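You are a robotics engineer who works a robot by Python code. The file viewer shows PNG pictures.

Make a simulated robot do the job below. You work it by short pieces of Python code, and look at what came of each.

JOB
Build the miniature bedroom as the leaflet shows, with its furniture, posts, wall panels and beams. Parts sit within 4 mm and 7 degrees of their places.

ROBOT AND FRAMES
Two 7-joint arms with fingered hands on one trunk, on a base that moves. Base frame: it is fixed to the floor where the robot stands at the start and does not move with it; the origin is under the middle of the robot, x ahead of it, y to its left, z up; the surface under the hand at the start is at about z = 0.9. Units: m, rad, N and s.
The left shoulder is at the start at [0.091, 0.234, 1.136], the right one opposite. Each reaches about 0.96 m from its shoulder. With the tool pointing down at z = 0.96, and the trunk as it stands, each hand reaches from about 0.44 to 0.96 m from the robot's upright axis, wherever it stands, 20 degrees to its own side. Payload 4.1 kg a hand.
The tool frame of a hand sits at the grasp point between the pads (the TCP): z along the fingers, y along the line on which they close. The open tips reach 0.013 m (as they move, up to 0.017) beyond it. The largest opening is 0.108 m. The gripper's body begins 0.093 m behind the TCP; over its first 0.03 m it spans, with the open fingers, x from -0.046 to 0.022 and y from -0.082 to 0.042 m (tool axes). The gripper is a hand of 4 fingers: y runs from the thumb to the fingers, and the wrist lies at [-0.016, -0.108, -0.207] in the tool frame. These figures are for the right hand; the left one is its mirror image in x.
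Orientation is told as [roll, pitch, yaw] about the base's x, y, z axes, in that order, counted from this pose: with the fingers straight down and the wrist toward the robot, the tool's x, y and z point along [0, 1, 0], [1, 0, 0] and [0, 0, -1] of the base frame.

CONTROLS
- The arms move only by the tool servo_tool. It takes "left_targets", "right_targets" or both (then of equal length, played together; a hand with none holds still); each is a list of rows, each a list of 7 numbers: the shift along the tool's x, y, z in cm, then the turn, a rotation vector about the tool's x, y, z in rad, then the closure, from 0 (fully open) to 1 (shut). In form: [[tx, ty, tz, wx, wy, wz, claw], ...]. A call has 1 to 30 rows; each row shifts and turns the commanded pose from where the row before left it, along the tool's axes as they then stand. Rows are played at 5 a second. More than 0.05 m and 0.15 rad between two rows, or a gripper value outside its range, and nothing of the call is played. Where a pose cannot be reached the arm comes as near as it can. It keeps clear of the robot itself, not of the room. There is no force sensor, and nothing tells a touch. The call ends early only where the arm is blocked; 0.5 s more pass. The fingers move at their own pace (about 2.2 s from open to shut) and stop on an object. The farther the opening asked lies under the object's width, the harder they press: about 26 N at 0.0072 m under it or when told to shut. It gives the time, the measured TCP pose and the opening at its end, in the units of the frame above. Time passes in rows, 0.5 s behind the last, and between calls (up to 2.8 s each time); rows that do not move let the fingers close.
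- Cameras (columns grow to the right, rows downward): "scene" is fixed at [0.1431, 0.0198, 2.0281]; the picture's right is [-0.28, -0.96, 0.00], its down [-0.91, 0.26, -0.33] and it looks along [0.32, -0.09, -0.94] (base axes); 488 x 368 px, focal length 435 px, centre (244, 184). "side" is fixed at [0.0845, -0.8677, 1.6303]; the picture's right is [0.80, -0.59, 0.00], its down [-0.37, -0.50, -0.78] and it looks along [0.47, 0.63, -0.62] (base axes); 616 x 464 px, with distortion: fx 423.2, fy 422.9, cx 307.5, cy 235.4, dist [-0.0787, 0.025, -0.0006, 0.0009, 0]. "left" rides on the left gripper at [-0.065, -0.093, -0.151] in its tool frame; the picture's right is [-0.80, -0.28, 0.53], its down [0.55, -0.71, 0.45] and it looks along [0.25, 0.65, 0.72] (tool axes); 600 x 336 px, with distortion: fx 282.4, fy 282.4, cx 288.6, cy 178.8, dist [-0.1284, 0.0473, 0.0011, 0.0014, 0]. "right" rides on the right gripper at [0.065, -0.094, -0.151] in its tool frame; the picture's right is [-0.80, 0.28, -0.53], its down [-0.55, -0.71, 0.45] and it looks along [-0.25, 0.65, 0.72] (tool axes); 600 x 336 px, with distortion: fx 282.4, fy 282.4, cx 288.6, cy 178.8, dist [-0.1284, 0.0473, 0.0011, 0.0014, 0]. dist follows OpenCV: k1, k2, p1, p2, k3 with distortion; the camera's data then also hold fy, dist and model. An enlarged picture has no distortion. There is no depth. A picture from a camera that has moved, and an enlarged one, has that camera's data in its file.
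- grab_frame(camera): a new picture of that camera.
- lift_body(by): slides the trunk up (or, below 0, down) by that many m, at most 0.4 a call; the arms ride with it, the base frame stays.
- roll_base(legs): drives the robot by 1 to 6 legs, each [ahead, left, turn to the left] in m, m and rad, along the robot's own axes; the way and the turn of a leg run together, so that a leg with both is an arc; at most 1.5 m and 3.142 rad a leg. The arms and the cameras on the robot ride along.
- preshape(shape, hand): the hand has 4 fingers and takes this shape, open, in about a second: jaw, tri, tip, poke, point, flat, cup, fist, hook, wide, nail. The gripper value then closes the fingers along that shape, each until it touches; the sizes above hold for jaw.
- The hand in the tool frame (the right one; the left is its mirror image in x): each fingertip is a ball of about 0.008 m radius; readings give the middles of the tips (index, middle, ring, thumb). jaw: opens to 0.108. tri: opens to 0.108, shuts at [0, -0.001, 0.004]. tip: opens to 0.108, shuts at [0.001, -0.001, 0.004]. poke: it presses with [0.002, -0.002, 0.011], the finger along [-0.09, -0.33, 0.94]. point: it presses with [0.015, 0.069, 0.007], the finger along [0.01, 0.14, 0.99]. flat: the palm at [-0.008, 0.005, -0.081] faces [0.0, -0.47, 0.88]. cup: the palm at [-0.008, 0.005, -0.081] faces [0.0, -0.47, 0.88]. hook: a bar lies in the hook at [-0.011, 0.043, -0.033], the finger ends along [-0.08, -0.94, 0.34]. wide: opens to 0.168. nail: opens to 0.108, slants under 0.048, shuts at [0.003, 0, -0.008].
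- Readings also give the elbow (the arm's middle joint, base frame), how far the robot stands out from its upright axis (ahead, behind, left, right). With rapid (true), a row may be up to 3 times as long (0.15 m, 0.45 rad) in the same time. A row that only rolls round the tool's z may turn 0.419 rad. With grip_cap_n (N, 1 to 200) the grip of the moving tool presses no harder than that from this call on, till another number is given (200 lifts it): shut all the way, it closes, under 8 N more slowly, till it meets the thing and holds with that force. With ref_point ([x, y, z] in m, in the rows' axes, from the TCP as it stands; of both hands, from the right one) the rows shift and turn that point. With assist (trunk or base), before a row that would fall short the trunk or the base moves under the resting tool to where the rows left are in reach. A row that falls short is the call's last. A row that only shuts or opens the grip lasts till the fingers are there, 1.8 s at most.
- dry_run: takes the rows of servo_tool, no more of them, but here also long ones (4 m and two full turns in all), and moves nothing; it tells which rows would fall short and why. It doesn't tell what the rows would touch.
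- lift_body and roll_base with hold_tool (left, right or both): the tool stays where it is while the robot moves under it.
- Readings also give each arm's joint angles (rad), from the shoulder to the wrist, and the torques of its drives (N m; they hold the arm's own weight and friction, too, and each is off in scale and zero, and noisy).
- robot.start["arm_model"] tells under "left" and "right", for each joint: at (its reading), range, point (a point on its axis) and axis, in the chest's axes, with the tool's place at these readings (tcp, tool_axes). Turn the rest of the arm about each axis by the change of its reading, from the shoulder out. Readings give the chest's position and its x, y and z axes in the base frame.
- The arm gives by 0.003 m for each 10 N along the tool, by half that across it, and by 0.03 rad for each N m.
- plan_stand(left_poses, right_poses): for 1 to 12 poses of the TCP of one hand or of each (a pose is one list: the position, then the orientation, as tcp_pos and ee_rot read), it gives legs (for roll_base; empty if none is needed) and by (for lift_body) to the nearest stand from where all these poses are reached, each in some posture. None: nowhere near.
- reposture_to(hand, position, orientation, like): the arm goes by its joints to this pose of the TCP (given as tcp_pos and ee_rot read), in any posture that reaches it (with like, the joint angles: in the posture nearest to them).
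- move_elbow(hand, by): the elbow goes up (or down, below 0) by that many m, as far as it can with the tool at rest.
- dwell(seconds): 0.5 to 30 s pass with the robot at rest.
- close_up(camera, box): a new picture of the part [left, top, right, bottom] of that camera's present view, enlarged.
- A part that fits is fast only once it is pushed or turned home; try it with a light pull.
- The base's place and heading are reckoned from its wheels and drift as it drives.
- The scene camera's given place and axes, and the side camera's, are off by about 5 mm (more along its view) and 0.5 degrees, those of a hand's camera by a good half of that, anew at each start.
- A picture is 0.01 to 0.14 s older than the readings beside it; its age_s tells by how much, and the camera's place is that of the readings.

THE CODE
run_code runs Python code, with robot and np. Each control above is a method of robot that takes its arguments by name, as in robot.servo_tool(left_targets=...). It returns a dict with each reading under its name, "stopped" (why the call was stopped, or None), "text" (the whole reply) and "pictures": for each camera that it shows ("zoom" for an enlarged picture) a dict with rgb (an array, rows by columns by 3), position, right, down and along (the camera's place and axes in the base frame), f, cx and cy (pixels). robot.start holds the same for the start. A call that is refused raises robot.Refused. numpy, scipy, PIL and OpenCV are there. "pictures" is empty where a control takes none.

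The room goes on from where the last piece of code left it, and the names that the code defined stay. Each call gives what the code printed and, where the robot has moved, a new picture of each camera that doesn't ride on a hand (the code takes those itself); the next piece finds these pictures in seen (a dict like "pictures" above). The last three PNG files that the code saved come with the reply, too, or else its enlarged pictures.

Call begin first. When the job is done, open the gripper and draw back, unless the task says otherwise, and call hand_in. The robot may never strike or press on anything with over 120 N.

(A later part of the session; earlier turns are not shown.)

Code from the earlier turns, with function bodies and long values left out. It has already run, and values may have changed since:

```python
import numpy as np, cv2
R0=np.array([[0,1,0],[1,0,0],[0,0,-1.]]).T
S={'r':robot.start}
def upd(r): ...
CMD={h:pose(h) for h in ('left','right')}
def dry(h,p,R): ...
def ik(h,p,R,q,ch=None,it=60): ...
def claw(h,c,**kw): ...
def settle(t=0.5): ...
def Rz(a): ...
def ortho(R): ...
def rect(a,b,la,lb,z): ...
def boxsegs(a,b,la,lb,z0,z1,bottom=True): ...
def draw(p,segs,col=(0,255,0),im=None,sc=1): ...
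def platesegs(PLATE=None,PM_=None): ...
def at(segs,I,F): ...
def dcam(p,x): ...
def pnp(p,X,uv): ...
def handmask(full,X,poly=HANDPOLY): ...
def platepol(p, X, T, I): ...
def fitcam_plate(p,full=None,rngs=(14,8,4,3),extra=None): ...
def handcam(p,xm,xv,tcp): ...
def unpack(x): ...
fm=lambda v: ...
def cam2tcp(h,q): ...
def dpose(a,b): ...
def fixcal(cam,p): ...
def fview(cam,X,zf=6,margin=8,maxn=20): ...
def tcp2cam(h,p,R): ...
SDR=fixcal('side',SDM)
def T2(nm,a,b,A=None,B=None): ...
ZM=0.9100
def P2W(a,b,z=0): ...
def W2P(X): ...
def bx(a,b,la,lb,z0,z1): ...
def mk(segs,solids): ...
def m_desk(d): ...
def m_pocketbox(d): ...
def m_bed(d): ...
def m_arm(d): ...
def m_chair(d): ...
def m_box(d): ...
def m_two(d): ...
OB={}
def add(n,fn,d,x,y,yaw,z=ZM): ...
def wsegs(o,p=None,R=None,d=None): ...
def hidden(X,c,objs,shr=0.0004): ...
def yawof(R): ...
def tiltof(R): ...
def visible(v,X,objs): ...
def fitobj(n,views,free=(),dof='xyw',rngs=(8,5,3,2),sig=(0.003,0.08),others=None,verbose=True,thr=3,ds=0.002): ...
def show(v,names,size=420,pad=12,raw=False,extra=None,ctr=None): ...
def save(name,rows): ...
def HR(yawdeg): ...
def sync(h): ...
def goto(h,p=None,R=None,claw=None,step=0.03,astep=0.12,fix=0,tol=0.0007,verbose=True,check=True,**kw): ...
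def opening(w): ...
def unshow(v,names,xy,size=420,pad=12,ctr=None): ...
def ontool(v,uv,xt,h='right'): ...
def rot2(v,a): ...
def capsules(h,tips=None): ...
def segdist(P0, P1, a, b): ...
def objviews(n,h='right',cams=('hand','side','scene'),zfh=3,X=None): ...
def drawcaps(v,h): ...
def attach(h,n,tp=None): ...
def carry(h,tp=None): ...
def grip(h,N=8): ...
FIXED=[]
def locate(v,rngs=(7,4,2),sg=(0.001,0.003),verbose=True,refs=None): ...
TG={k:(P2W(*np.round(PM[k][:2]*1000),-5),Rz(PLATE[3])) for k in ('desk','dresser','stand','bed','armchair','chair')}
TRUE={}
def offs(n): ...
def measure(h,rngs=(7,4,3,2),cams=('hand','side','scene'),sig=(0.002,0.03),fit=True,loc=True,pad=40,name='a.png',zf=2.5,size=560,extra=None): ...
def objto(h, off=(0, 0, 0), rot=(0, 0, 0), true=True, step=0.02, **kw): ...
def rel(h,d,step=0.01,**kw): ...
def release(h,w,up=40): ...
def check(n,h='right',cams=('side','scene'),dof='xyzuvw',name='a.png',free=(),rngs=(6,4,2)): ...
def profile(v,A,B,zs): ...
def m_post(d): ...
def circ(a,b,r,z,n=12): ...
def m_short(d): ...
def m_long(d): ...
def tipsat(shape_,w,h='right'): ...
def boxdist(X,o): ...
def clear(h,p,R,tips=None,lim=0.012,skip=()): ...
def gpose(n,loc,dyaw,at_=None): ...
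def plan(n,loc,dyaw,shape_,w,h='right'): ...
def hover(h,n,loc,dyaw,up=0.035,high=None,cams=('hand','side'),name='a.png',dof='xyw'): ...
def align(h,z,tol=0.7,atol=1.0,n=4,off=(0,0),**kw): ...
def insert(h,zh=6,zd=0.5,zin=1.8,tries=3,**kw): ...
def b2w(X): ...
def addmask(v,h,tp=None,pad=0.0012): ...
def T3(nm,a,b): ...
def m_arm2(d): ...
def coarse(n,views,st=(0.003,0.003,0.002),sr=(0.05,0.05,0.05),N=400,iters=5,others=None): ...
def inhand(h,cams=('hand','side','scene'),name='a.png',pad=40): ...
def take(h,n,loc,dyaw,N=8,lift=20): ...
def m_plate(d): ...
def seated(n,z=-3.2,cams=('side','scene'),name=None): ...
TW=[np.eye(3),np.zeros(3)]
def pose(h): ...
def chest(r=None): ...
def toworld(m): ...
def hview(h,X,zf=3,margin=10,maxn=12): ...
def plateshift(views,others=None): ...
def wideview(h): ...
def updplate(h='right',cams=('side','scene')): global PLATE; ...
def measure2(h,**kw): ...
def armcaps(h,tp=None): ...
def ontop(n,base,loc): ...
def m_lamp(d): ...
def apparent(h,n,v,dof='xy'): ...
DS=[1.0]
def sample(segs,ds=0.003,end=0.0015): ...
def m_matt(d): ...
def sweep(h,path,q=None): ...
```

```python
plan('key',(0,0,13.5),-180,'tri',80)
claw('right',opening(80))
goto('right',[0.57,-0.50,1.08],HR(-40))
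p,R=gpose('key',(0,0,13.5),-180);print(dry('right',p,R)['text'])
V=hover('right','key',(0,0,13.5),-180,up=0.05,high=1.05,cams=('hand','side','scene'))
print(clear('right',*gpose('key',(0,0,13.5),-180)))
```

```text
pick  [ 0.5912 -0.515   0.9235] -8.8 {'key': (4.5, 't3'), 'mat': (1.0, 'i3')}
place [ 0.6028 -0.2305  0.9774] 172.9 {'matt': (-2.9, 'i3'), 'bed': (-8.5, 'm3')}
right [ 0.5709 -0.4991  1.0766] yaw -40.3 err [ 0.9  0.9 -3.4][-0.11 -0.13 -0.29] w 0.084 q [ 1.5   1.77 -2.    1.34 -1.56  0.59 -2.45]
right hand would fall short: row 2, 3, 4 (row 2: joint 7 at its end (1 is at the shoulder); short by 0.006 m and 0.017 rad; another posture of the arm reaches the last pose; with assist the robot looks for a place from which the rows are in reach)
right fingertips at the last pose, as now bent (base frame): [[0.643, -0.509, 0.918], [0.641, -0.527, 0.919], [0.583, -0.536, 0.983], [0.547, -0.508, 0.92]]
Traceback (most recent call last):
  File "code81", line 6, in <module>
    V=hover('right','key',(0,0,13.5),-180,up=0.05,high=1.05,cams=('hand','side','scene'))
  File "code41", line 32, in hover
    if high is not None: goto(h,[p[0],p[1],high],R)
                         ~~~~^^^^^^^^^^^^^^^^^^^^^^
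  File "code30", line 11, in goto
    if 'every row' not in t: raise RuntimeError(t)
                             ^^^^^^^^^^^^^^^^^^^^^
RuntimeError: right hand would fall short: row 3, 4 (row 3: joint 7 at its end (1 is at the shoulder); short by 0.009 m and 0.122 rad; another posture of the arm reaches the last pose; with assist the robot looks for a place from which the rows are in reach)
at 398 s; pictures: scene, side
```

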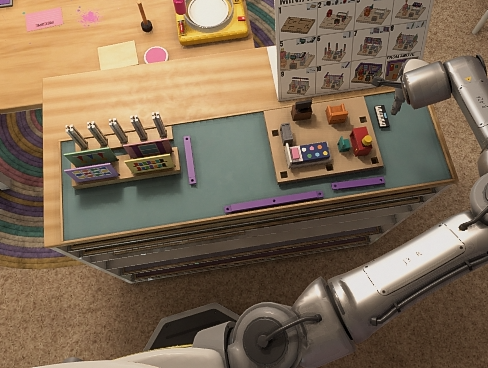

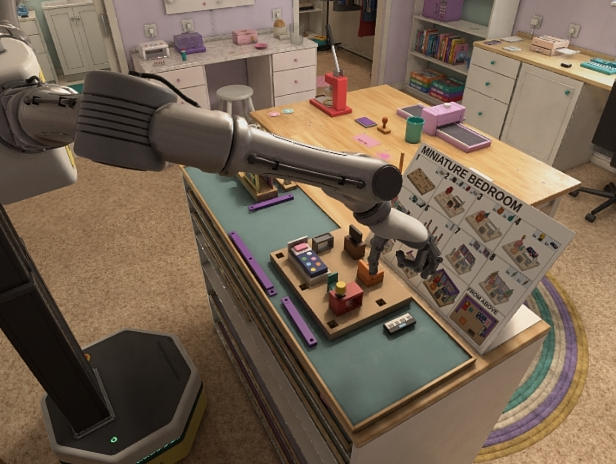

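```python
def register(h='right',rot=True):
    settle();v=wideview(h);q=locate(v,rngs=(24,14,8,4,2),sg=(0.006,0.01));t=cam2tcp(h,q);m=cam2tcp(h,v);d=dpose(t,m);print('reg',fm(d))
    Rw=Rz(d[5]) if rot else np.eye(3);TW[0],TW[1]=Rw@TW[0],Rw@(TW[1]-m[0])+m[0]+d[:3]
    for k in ('left','right'): CMD[k]=(pose(k)[0],Rw@CMD[k][1])
    return q
def roll(a,l):
    r=upd(robot.roll_base(legs=[[a,l,0]]));print(r['robot x, y, heading'],r['stopped'])
    for h in ('left','right'): CMD[h]=pose(h)
goto('right',[0.52,-0.15,1.12],HR(-60))
roll(-0.02,-0.2)
goto('right',[0.49,-0.33,1.09],HR(-52))
q=register();save('a.png',[draw(q,wsegs(OB['plate']))])
```

```text
right [ 0.5205 -0.1491  1.1192] yaw -60.0 err [ 0.5  0.9 -0.8][ 0.01  0.21 -0.  ] w 0.084 q [ 1.82  1.43 -1.88  2.16 -1.93  1.52 -1.  ]
[0.0045, 0.0249, 0.006] None
right [ 0.4905 -0.3297  1.0916] yaw -52.1 err [0.5 0.3 1.6][-0.34 -0.12 -0.1 ] w 0.0843 q [ 1.77  1.41 -1.88  2.24 -2.04  1.46 -0.99]
  cam [-0.4  1.1  1.5][-0.03 -0.04  0.02] 982 1240
reg [-0.4  1.1  1.4][-0.03 -0.04  0.02]
at 406 s; pictures: scene, side, a.png
```

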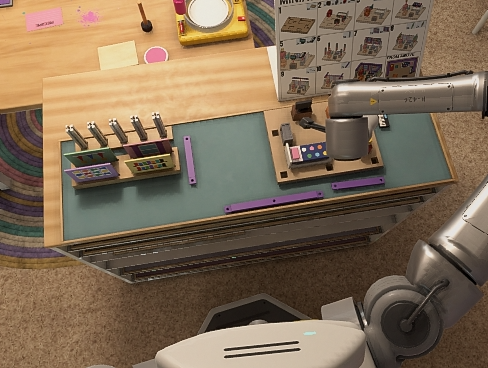

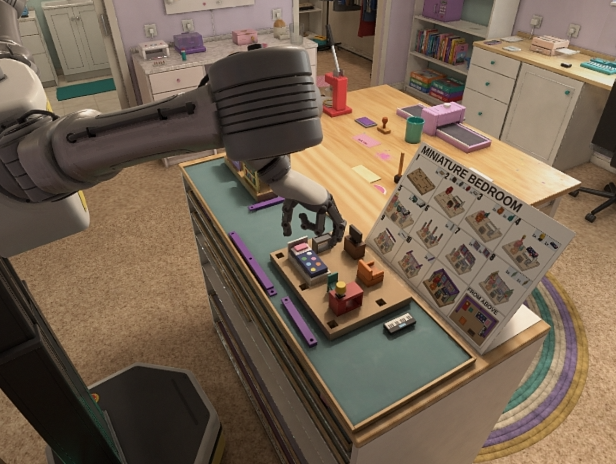

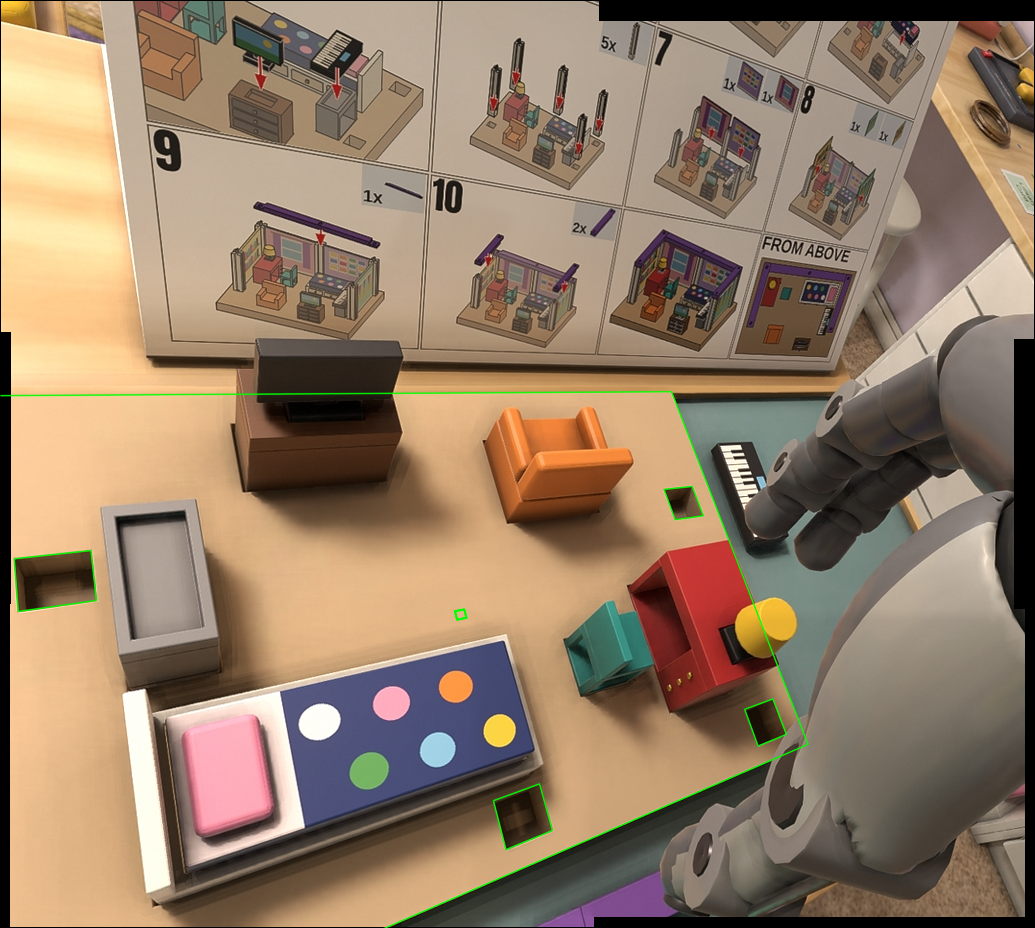

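```python
goto('right',[0.57,-0.50,1.07],HR(-30))
V=hover('right','key',(0,0,13.5),-180,up=0.04,high=1.04,cams=('hand','side','scene'))
print(clear('right',*gpose('key',(0,0,13.5),-180)))
```

```text
right [ 0.5684 -0.4988  1.0687] yaw -30.2 err [-1.6  1.2 -1.3][-0.14 -0.12 -0.19] w 0.0844 q [ 1.65  1.68 -1.97  1.8  -2.01  0.8  -1.9 ]
right [ 0.5922 -0.5166  1.0417] yaw -8.8 err [ 0.9 -1.6  1.7][-0.41 -0.05 -0.  ] w 0.0844 q [ 1.56  1.65 -2.06  1.6  -1.62  0.41 -2.61]
right [ 0.5922 -0.5144  0.9626] yaw -8.8 err [ 0.9  0.6 -0.9][-0.17  0.03  0.06] w 0.0844 q [ 1.42  1.53 -2.06  1.53 -1.81  0.28 -2.39]
key [ 0.591  -0.5149  0.91  ] P [  42.63 -185.38  -22.31] yaw 170.96 rel 178.22 tilt [0. 0.] {} [(60, 110), (77, 131), (70, 117)]
  moved [-0.2  0.1  0. ]
{'key': (4.9, 'i3'), 'mat': (0.4, 'i3')}
at 412 s; pictures: scene, side, a.png
```

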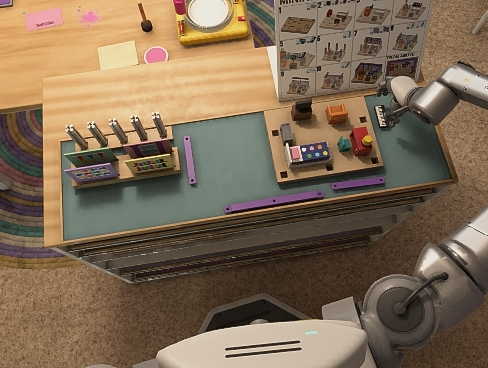

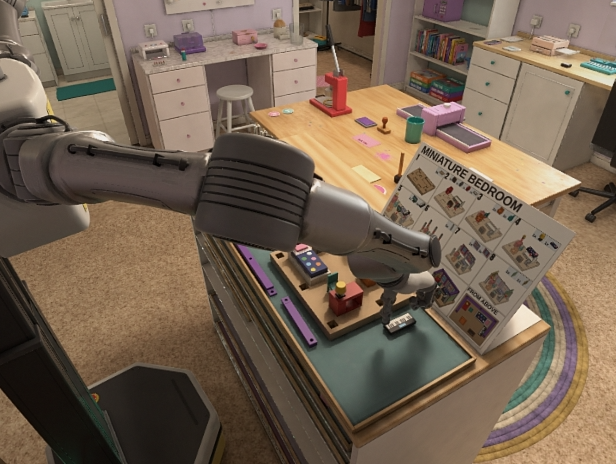

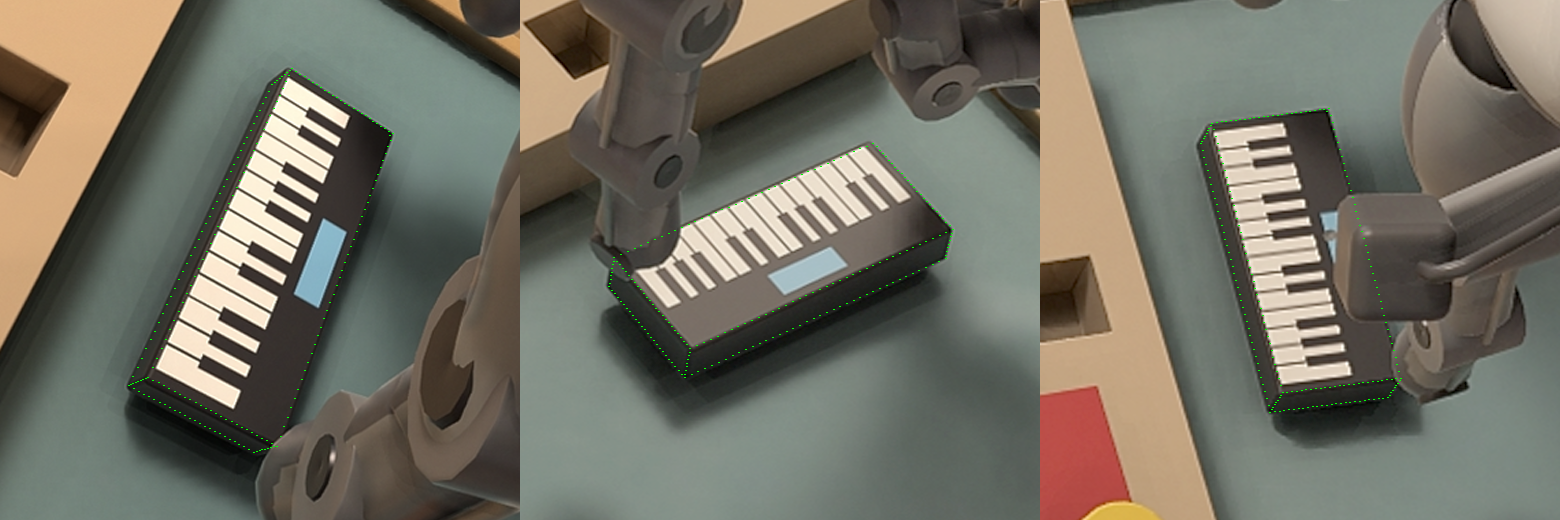

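```python
def m_key(d):
    h=d['h'];k=rect(0,d['kb'],d['kla'],d['klb'],h)[[0,1,2]]
    return mk([boxsegs(0,0,d['la'],d['lb'],d['z0'],h),k,rect(0,d['sb'],d['sla'],d['slb'],h)],[bx(0,0,40,16,0,d['z0']),bx(0,0,d['la'],d['lb'],d['z0'],h)])
o=OB['key'];o['fn']=m_key;o['d'].update(kb=-4.5,kla=62,klb=14,sb=7,sla=16,slb=5.5,lb=26,la=67.5)
fitobj('key',[V[1],V[2],SDR],['la','lb','h','z0','kb','kla','sb','sla','slb'],rngs=(4,3,2,2),others=[])
save('b.png',[[show(v,'key',500,15) for v in V]])
take('right','key',(0,0,13.3),-180,N=8,lift=15)
V=inhand('right')
```

```text
key [ 0.5912 -0.5149  0.91  ] P [  42.83 -185.33  -22.31] yaw 171.29 rel 178.55 tilt [0. 0.] {'la': np.float64(66.9), 'lb': np.float64(26.4), 'h': np.float64(12.3), 'z0': np.float64(1.6), 'kb': np.float64(-6.0), 'kla': np.float64(62.7), 'sb': np.float64(8.2), 'sla': np.float64(16.4), 'slb': np.float64(5.7)} [(170, 182), (154, 162), (191, 206)]
right [ 0.5907 -0.5146  0.9228] yaw -8.8 err [-0.5  0.3 -0.5][-0.13 -0.1  -0.11] w 0.0844 q [ 1.33  1.47 -2.03  1.49 -1.97  0.24 -2.22]
grip w 0.0633 [[10.8, 33.9, 4.3], [-9.3, 33.7, 3.4], [-26.6, -4.0, -70.9], [-4.7, -46.0, 2.9]]
lifted w 0.0633
  coarse [ 1.4 -0.4  1. ][ 1.5  -0.25 -0.03]
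key [ 0.5861 -0.5141  0.9252] P [  37.66 -185.22   -7.08] yaw 171.24 rel 178.5 tilt [ 0.57 -2.04] {} [(115, 154), (100, 121), (69, 73)]
  rel [ 0.0115 -4.7556 12.0863]
at 418 s; pictures: scene, side, b.png, a.png
```

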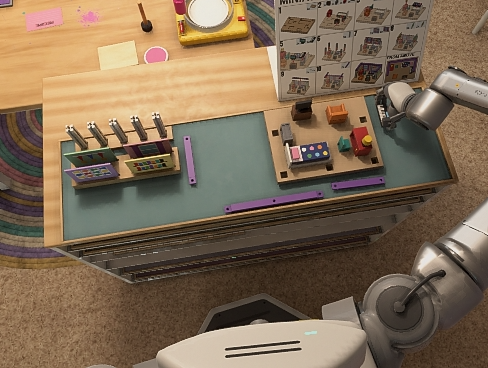

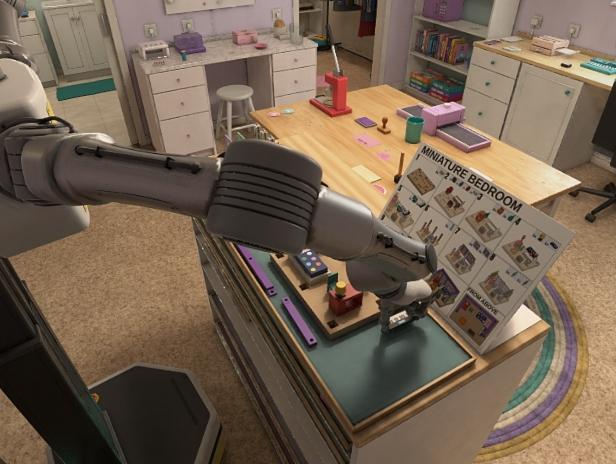

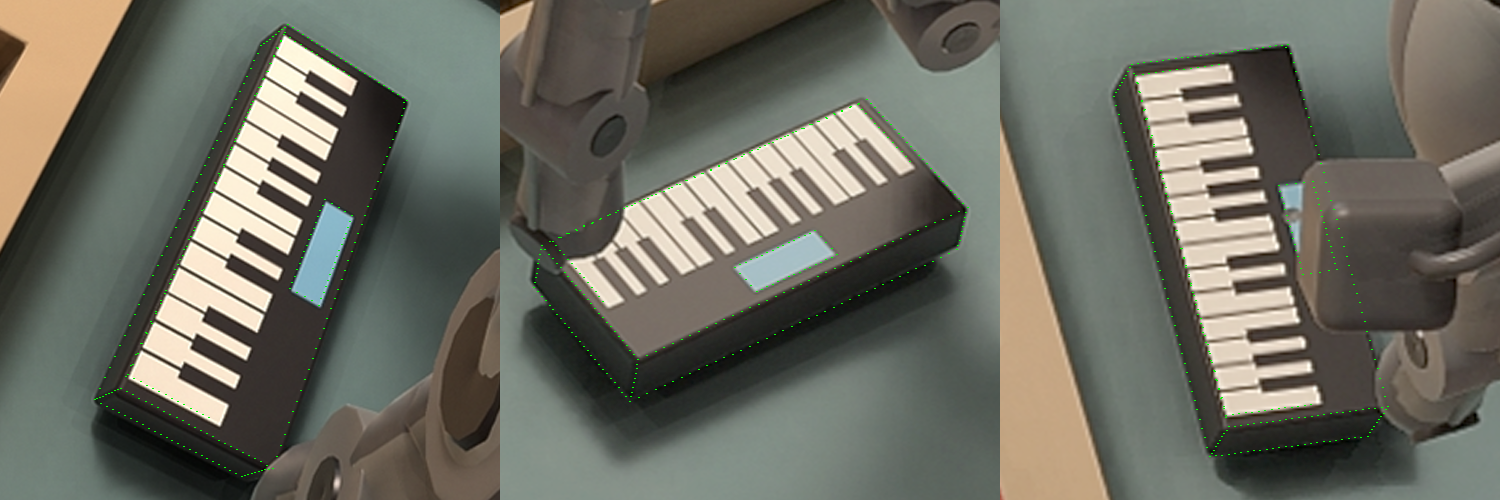

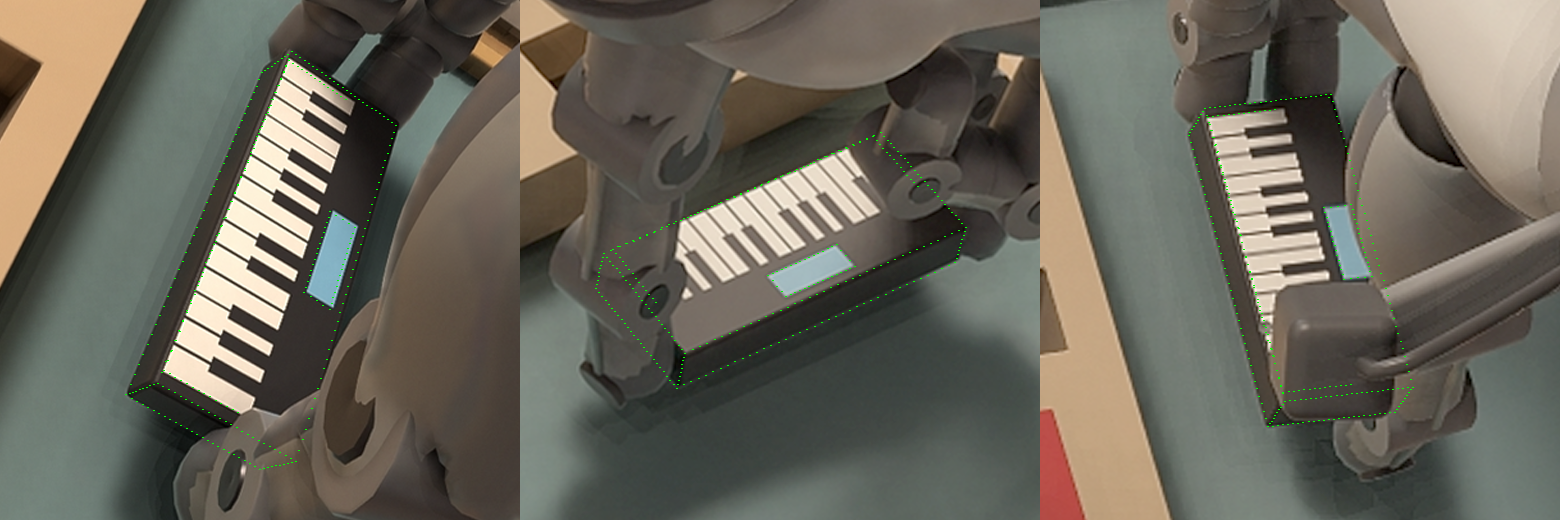

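```python
KT=TG['key']
rel('right',(0,0,60),step=0.02)
goto('right',[0.57,-0.50,1.08],HR(-30))
goto('right',[0.56,-0.15,1.08],HR(-80))
TG['key']=(np.array([0.58,-0.07,ZM]),Rz(np.radians(82.7)))
objto('right',(0,0,60),true=False,step=0.03)
objto('right',(0,0,8),true=False)
V=inhand('right',name=None);print(offs('key'))
objto('right',(0,0,-0.5),true=False,step=0.003,fix=1)
release('right',80,50)
goto('right',[0.56,-0.10,1.0],HR(-7.3))
o=OB['key'];o['p'][2]=ZM;o['R']=Rz(np.radians(yawof(o['R'])))
V=objviews('key');coarse('key',V,st=(0.003,0.003,0),sr=(0,0,0.03));fitobj('key',V,rngs=(4,3,2))
save('a.png',[[show(v,'key',560,15) for v in V],[show(v,'key',560,15,raw=True) for v in V]])
```

```text
right [ 0.5699 -0.4974  1.0824] yaw -30.1 err [-0.1  2.6  2.4][-0.25 -0.32 -0.07] w 0.0633 q [ 1.7   1.69 -2.    1.8  -1.99  0.81 -1.92]
right [ 0.5617 -0.1519  1.0798] yaw -80.0 err [ 1.7 -1.9 -0.2][ 0.06  0.01 -0.04] w 0.0633 q [ 1.75  0.78 -1.79  1.73 -1.64  1.69 -0.49]
right [ 0.5796 -0.074   0.9795] yaw -97.3 err [-0.3  0.6 -2.6][-0.42 -0.14 -0.  ] w 0.0633 q [ 1.58  0.45 -1.79  1.31 -1.55  1.73 -0.32]
right [ 0.5813 -0.0753  0.9299] yaw -97.3 err [ 1.4 -0.7 -0.2][-0.42 -0.14 -0.  ] w 0.0633 q [ 1.51  0.4  -1.82  1.23 -1.59  1.68 -0.33]
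  coarse [2.8 2.6 1.8][-0.32  1.68 -0.16]
key [ 0.5838 -0.0682  0.9197] P [-20.94 256.88 -12.64] yaw 82.56 rel 89.81 tilt [2.15 0.7 ] {} [(131, 177), (21, 21), (26, 29)]
  rel [ 1.9512 -7.5909 10.0423]
(array([3.5725, 2.3149, 9.6715]), array([-0.7067,  2.1447, -0.1578]))
right [ 0.5778 -0.0773  0.921 ] yaw -97.4 err [ 0.7 -0.1  1.4][-0.1  -0.14 -0.18] w 0.0631 q [ 1.5   0.4  -1.83  1.26 -1.62  1.64 -0.28]
open 0.0714
right [ 0.5595 -0.1002  0.9995] yaw -7.0 err [-0.5 -0.2 -0.5][-0.48 -0.11  0.26] w 0.0817 q [ 1.77  0.78 -1.98  2.03 -2.27  1.09 -1.1 ]
  coarse [-2.1 -2.3 -0. ][0.   0.   0.47]
key [ 0.5808 -0.0706  0.91  ] P [-23.61 254.1  -22.31] yaw 84.06 rel 91.32 tilt [ 0. -0.] {} [(66, 70), (104, 132), (14, 16)]
at 436 s; pictures: scene, side, a.png
```

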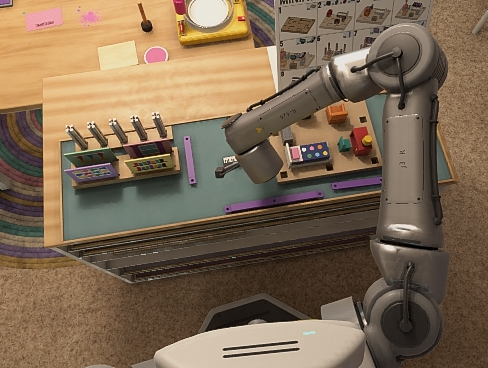

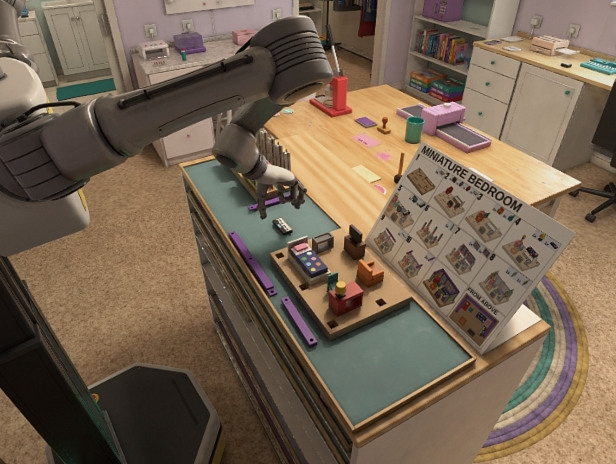

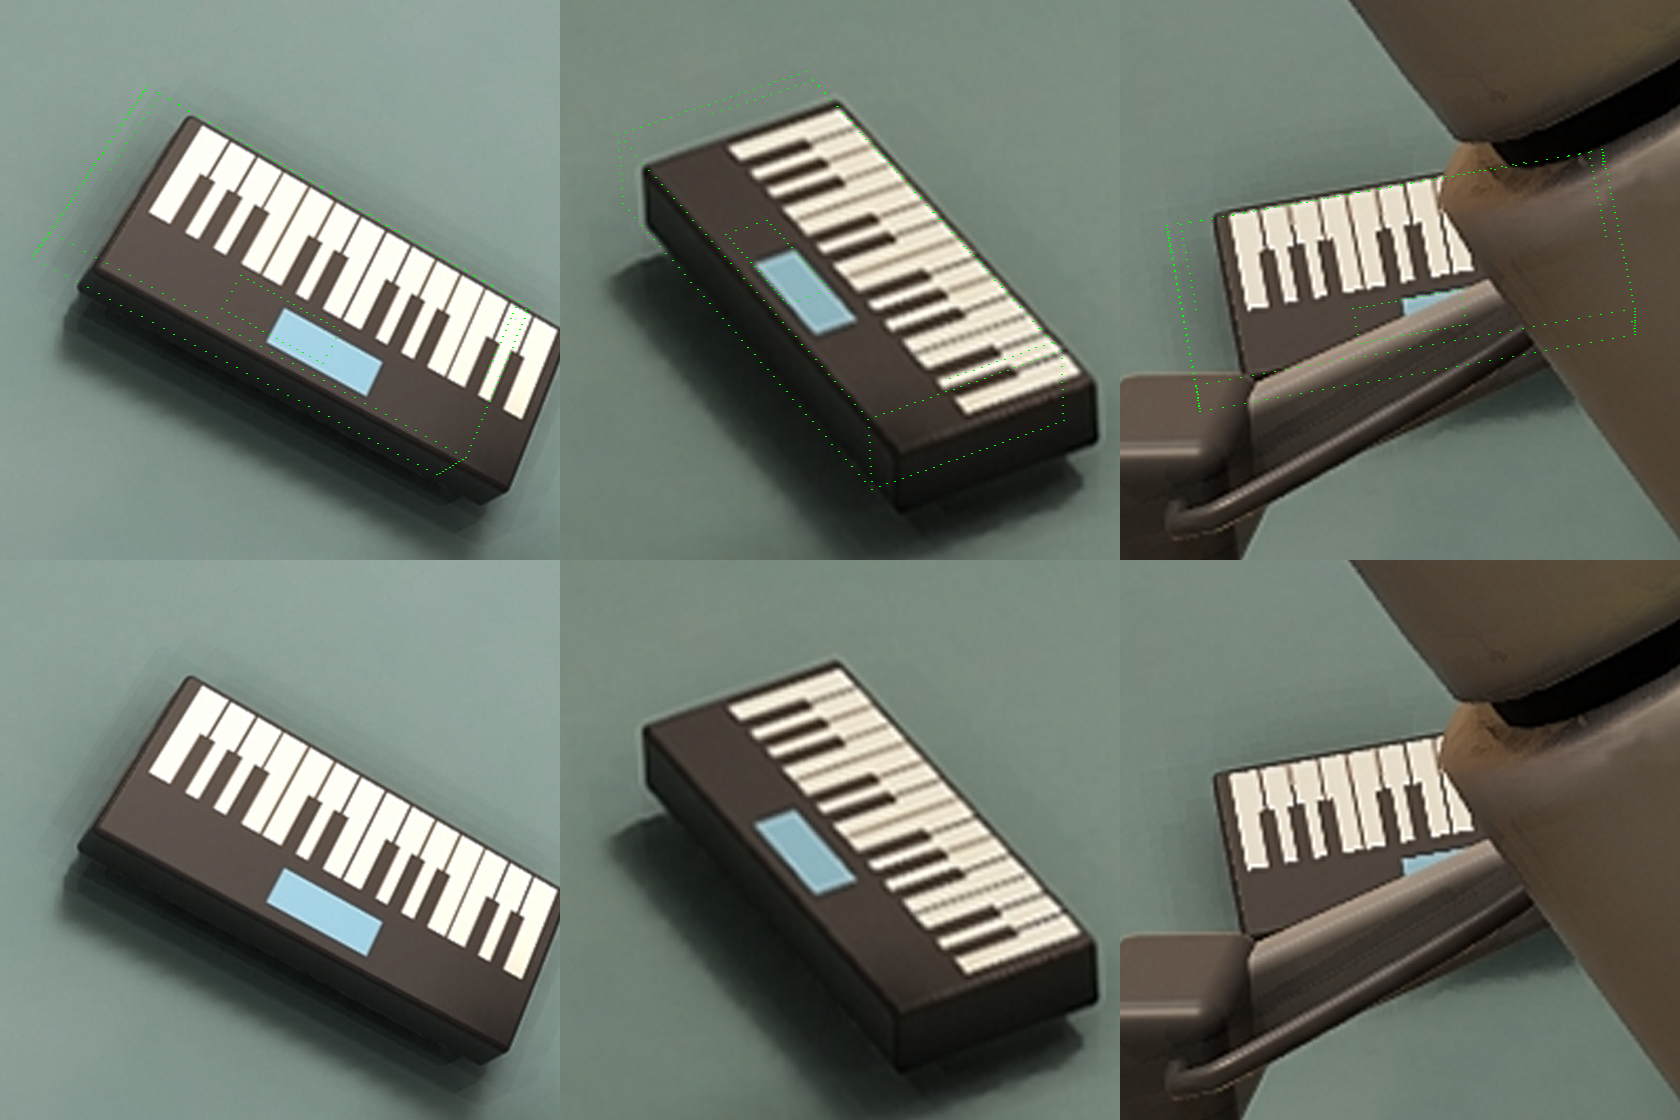

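```python
o['p']=o['p']+[-0.001,-0.0075,0];coarse('key',V,st=(0.001,0.001,0),sr=(0,0,0.02));fitobj('key',V,['lb','z0','h'],rngs=(4,3,2))
TG['key']=KT
plan('key',(0,0,13),-90,'tri',40)
claw('right',opening(42))
V=hover('right','key',(0,0,13),-90,up=0.03,cams=('hand','side'),name='b.png')
p,R=gpose('key',(0,0,13),-90);goto('right',p,R,step=0.01,fix=2)
def squeeze(h,w,N=12):
    r=claw(h,opening(w),grip_cap_n=N);r=settle(1.2);print('w',r[h+'_gripper_width'],(np.array(r[h+'_fingertips'])*1000).round(1).tolist())
squeeze('right',28);squeeze('right',21)
attach('right','key');rel('right',(0,0,15),step=0.006);print(S['r']['right_gripper_width'],S['r']['right_fingertips'])
V=inhand('right',cams=('hand','side'))
```

```text
coarse [-0.   0.7 -0. ][0.   0.   0.96]
key [ 0.5796 -0.0778  0.91  ] P [-23.96 246.78 -22.31] yaw 84.32 rel 91.58 tilt [ 0. -0.] {'lb': np.float64(27.2), 'z0': np.float64(2.8), 'h': np.float64(12.3)} [(99, 183), (103, 198), (17, 27)]
pick  [ 0.5796 -0.0778  0.923 ] -5.7 {'key': (4.4, 't3'), 'mat': (0.5, 'i3')}
place [ 0.6028 -0.2305  0.9769] -97.1 {'stand': (7.4, 't3')}
right [ 0.5796 -0.078   0.9528] yaw -5.8 err [ 0.1 -0.2 -0.2][-0.27  0.14 -0.11] w 0.0429 q [ 1.68  0.68 -1.98  1.89 -2.32  1.05 -1.12]
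key [ 0.5794 -0.0779  0.91  ] P [-24.13 246.63 -22.31] yaw 84.67 rel 91.93 tilt [ 0. -0.] {} [(65, 114), (104, 171)]
  moved [-0.2 -0.1  0. ]
right [ 0.5807 -0.0776  0.9225] yaw -5.3 err [ 1.3  0.3 -0.5][0.18 0.1  0.01] w 0.0429 q [ 1.62  0.65 -1.98  1.86 -2.38  1.04 -1.09]
w 0.0268 [[9.3, 20.0, 4.3], [-9.2, 20.1, 4.5], [-27.3, -6.9, -62.8], [-0.7, -21.1, 3.2]]
w 0.0259 [[9.3, 20.0, 4.3], [-9.2, 19.3, 4.0], [-28.6, -4.2, -71.0], [-0.6, -20.2, 3.3]]
0.0259 [[0.0093, 0.02, 0.0043], [-0.0092, 0.0193, 0.004], [-0.0286, -0.0042, -0.071], [-0.0006, -0.0202, 0.0033]]
  coarse [ 2.1 -1.1  0.8][ 0.54  1.15 -1.19]
key [ 0.5806 -0.0785  0.925 ] P [-22.88 246.16  -7.29] yaw 83.34 rel 90.6 tilt [ 0.29 -0.4 ] {} [(65, 101), (98, 121)]
  rel [-1.3696  1.4827 12.2983]
at 447 s; pictures: scene, side, b.png, a.png
```

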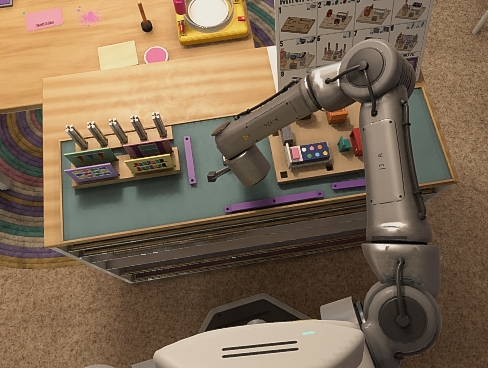

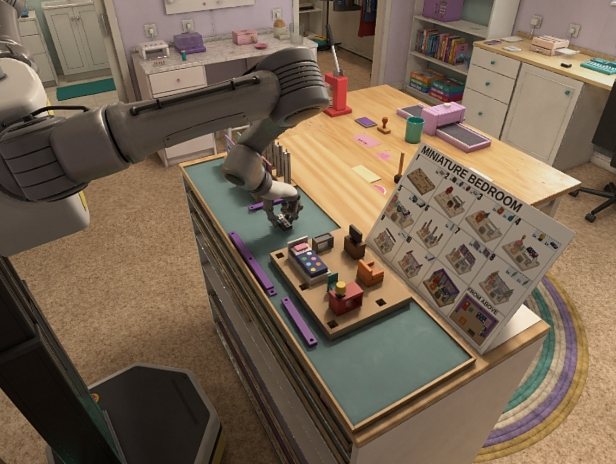

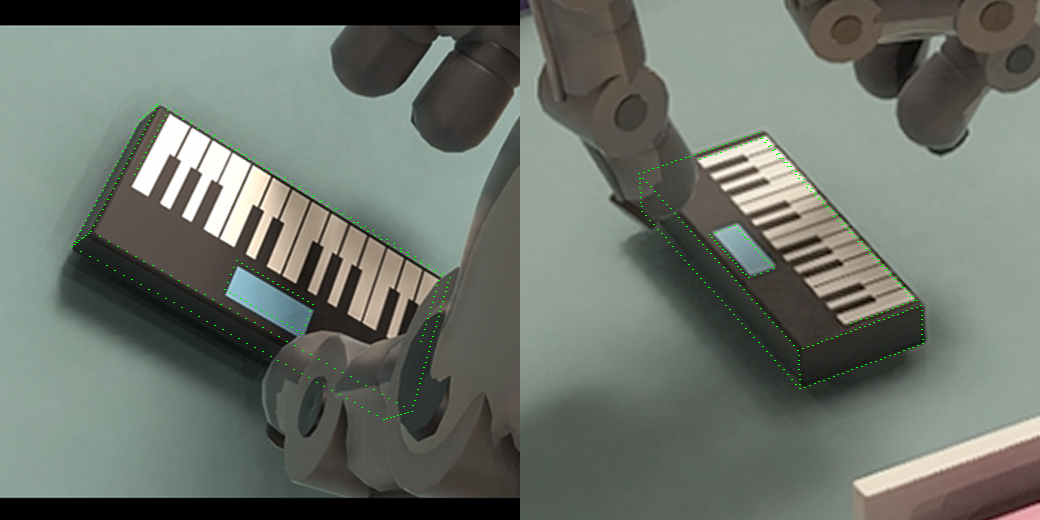

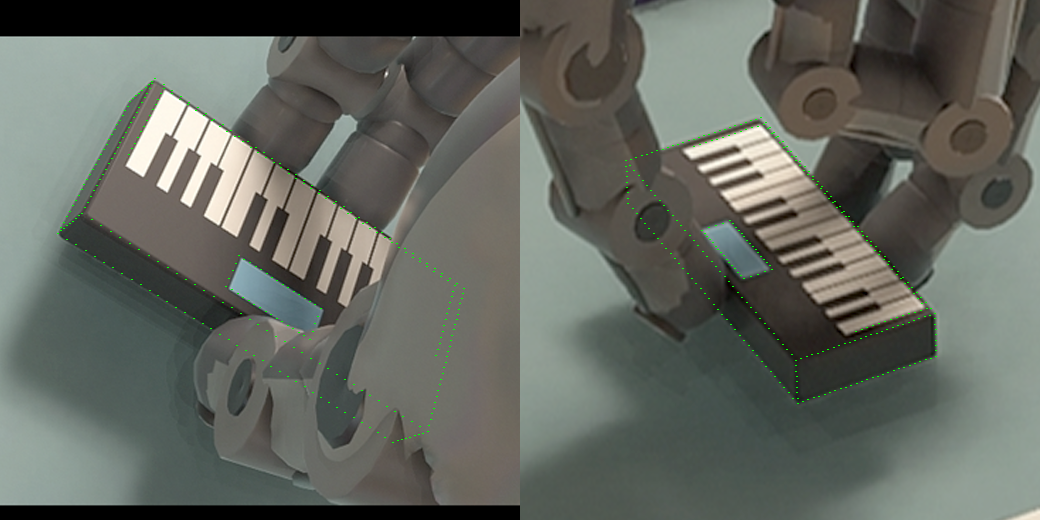

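```python
OB['key']['d'].update(z0=3.2,lb=27.4)
rel('right',(0,0,100),step=0.02)
objto('right',(0,60,70),true=False,step=0.03)
objto('right',(0,0,60),true=False,step=0.03)
objto('right',(0,0,14),true=False)
V=measure('right',extra=wsegs(OB['stand']));print(clear('right',*pose('right')))
```

```text
right [ 0.6141 -0.17    1.0447] yaw -95.6 err [ 2.2 -0.4 -1.5][-0.23  0.13  0.14] w 0.0259 q [ 1.73  0.68 -1.92  1.42 -1.51  1.64 -0.48]
right [ 0.6044 -0.2274  1.0382] yaw -95.4 err [0.1 1.7 2. ][-0.11  0.18  0.31] w 0.0259 q [ 1.72  0.81 -1.96  1.51 -1.56  1.59 -0.5 ]
right [ 0.6048 -0.2291  0.9881] yaw -95.5 err [ 0.5  0.  -2.1][-0.22  0.24  0.25] w 0.0259 q [ 1.64  0.76 -1.97  1.47 -1.61  1.54 -0.48]
  cam [ 0.3 -0.2 -0.9][ 0.12 -0.08 -0.13] 282 434
key [ 0.6054 -0.2292  0.9754] P [20.76 99.84 43.04] yaw -6.29 rel 0.96 tilt [-0.4   0.61] {} [(59, 91), (34, 69), (61, 83)]
  in-hand change [ 1.7 -1.3 -0.2][-0.39  0.58 -0.73]
  OFFSET mm [ 2.39  1.63 11.44] deg [-0.62 -0.39  0.79]
{'stand': (9.2, 'i3'), 'key': (-3.1, 't3')}
at 454 s; pictures: scene, side, a.png
```

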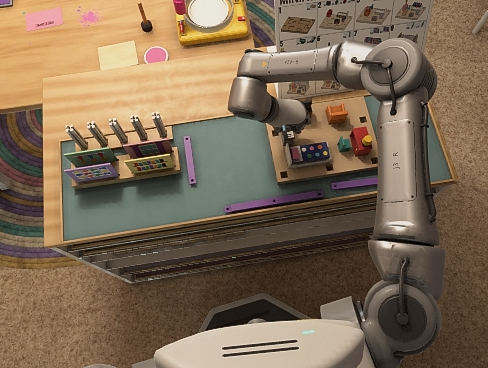

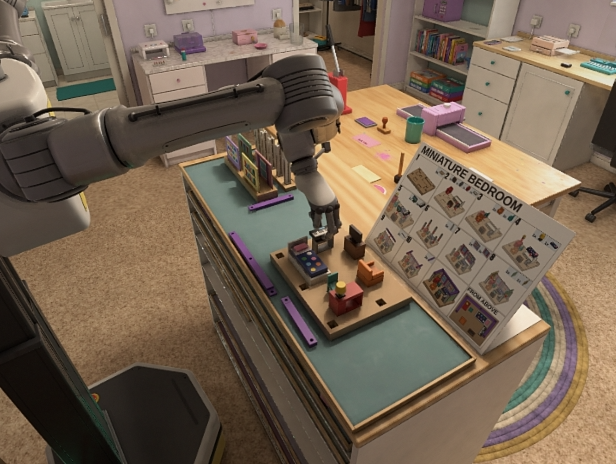

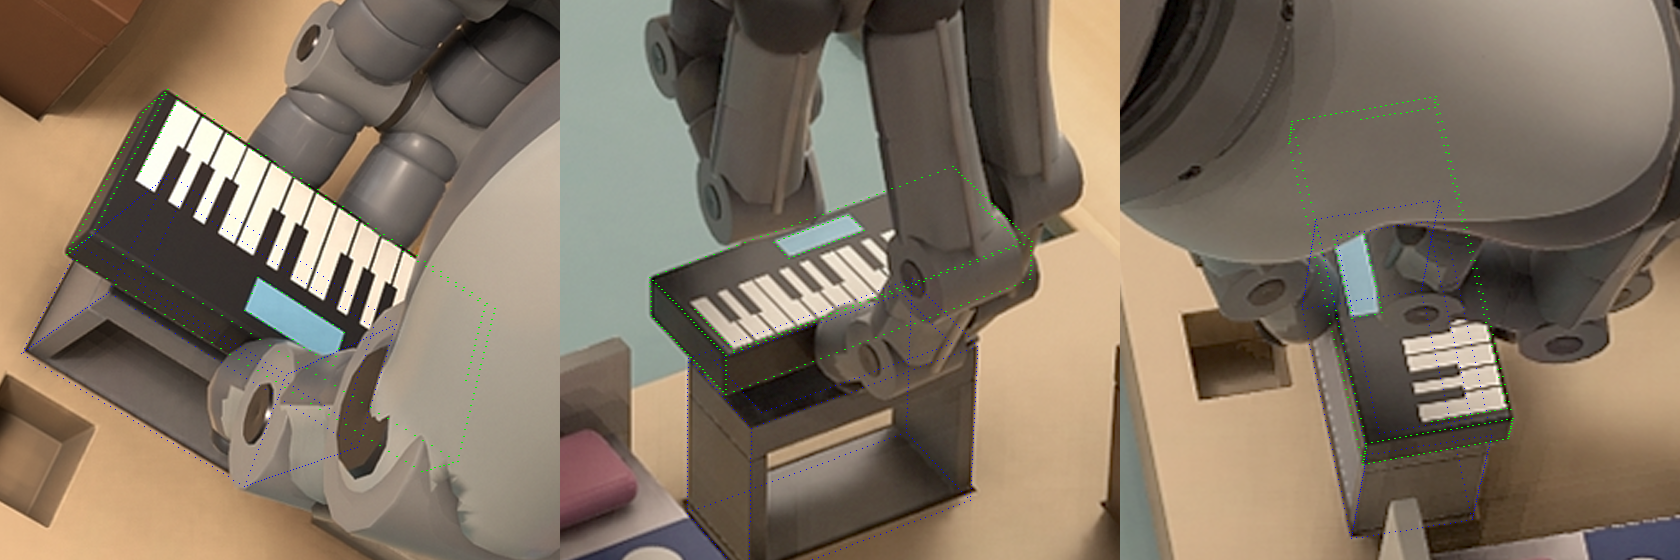

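```python
coarse('key',V,st=(0.0015,0.0015,0.001),sr=(0.015,0.015,0.015));fitobj('key',V,dof='xyzuvw',rngs=(3,2,2),sig=(0.002,0.03));attach('right','key',TRUE['right']);print(offs('key'))
save('a.png',[[show(v,'key',640,4) for v in V]])
```

```text
coarse [ 0.3 -0.2 -0.5][ 0.58  0.77 -0.48]
key [ 0.6056 -0.2295  0.9749] P [21.01 99.55 42.59] yaw -6.93 rel 0.33 tilt [0.56 0.87] {} [(78, 100), (36, 66), (59, 81)]
(array([ 2.6369,  1.3334, 10.991 ]), array([-0.8717,  0.56  ,  0.1685]))
at 454 s; pictures: a.png
```

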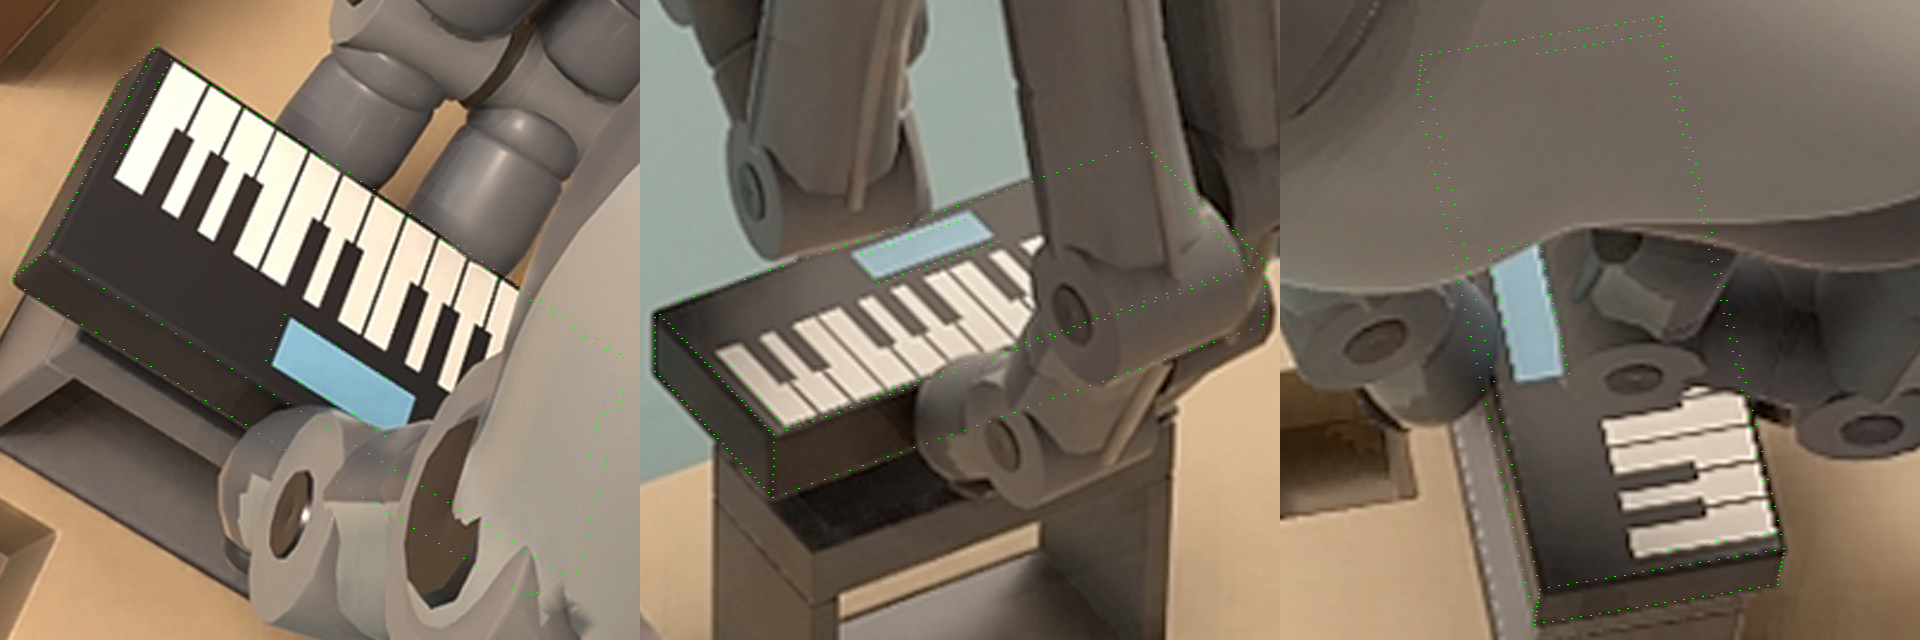

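```python
DS[0]=0.7;insert('right',atol=1.2,zd=0.7,zin=2.0,extra=wsegs(OB['stand']),rngs=(4,3,2))
```

```text
cam [ 0.8 -0.8 -1.7][ 0.15 -0.01 -0.07] 378 600
key [ 0.6018 -0.2312  0.9708] P [17.47 97.45 38.46] yaw -7.59 rel -0.33 tilt [0.18 0.21] {} [(101, 127), (52, 92), (77, 108)]
  in-hand change [-0.1  0.2  0.2][-0.17 -0.28  0.15]
  OFFSET mm [-0.9  -0.76  6.86] deg [-0.21  0.18 -0.5 ]
  cam [-0.5 -1.7  0. ][ 0.03  0.05 -0.22] 352 561
key [ 0.6032 -0.2307  0.9691] P [18.8  98.07 36.74] yaw -7.01 rel 0.25 tilt [-0.46 -0.31] {} [(114, 135), (54, 94), (78, 110)]
  in-hand change [ 0.1 -0.1 -0. ][ 0.15  0.16 -0.06]
  OFFSET mm [ 0.43 -0.15  5.14] deg [ 0.31 -0.46  0.08]
  cam [-0.6 -0.9  0.2][ 0.11  0.05 -0.14] 371 585
key [ 0.6031 -0.2313  0.9652] P [18.82 97.52 32.88] yaw -6.58 rel 0.68 tilt [1.01 0.02] {} [(109, 133), (60, 91), (82, 108)]
  in-hand change [ 0.  -0.1  0.1][ 0.29 -0.79 -0.53]
  OFFSET mm [ 0.46 -0.7   1.28] deg [-0.02  1.01  0.52]
IN
at 457 s; pictures: scene, side, a.png
```

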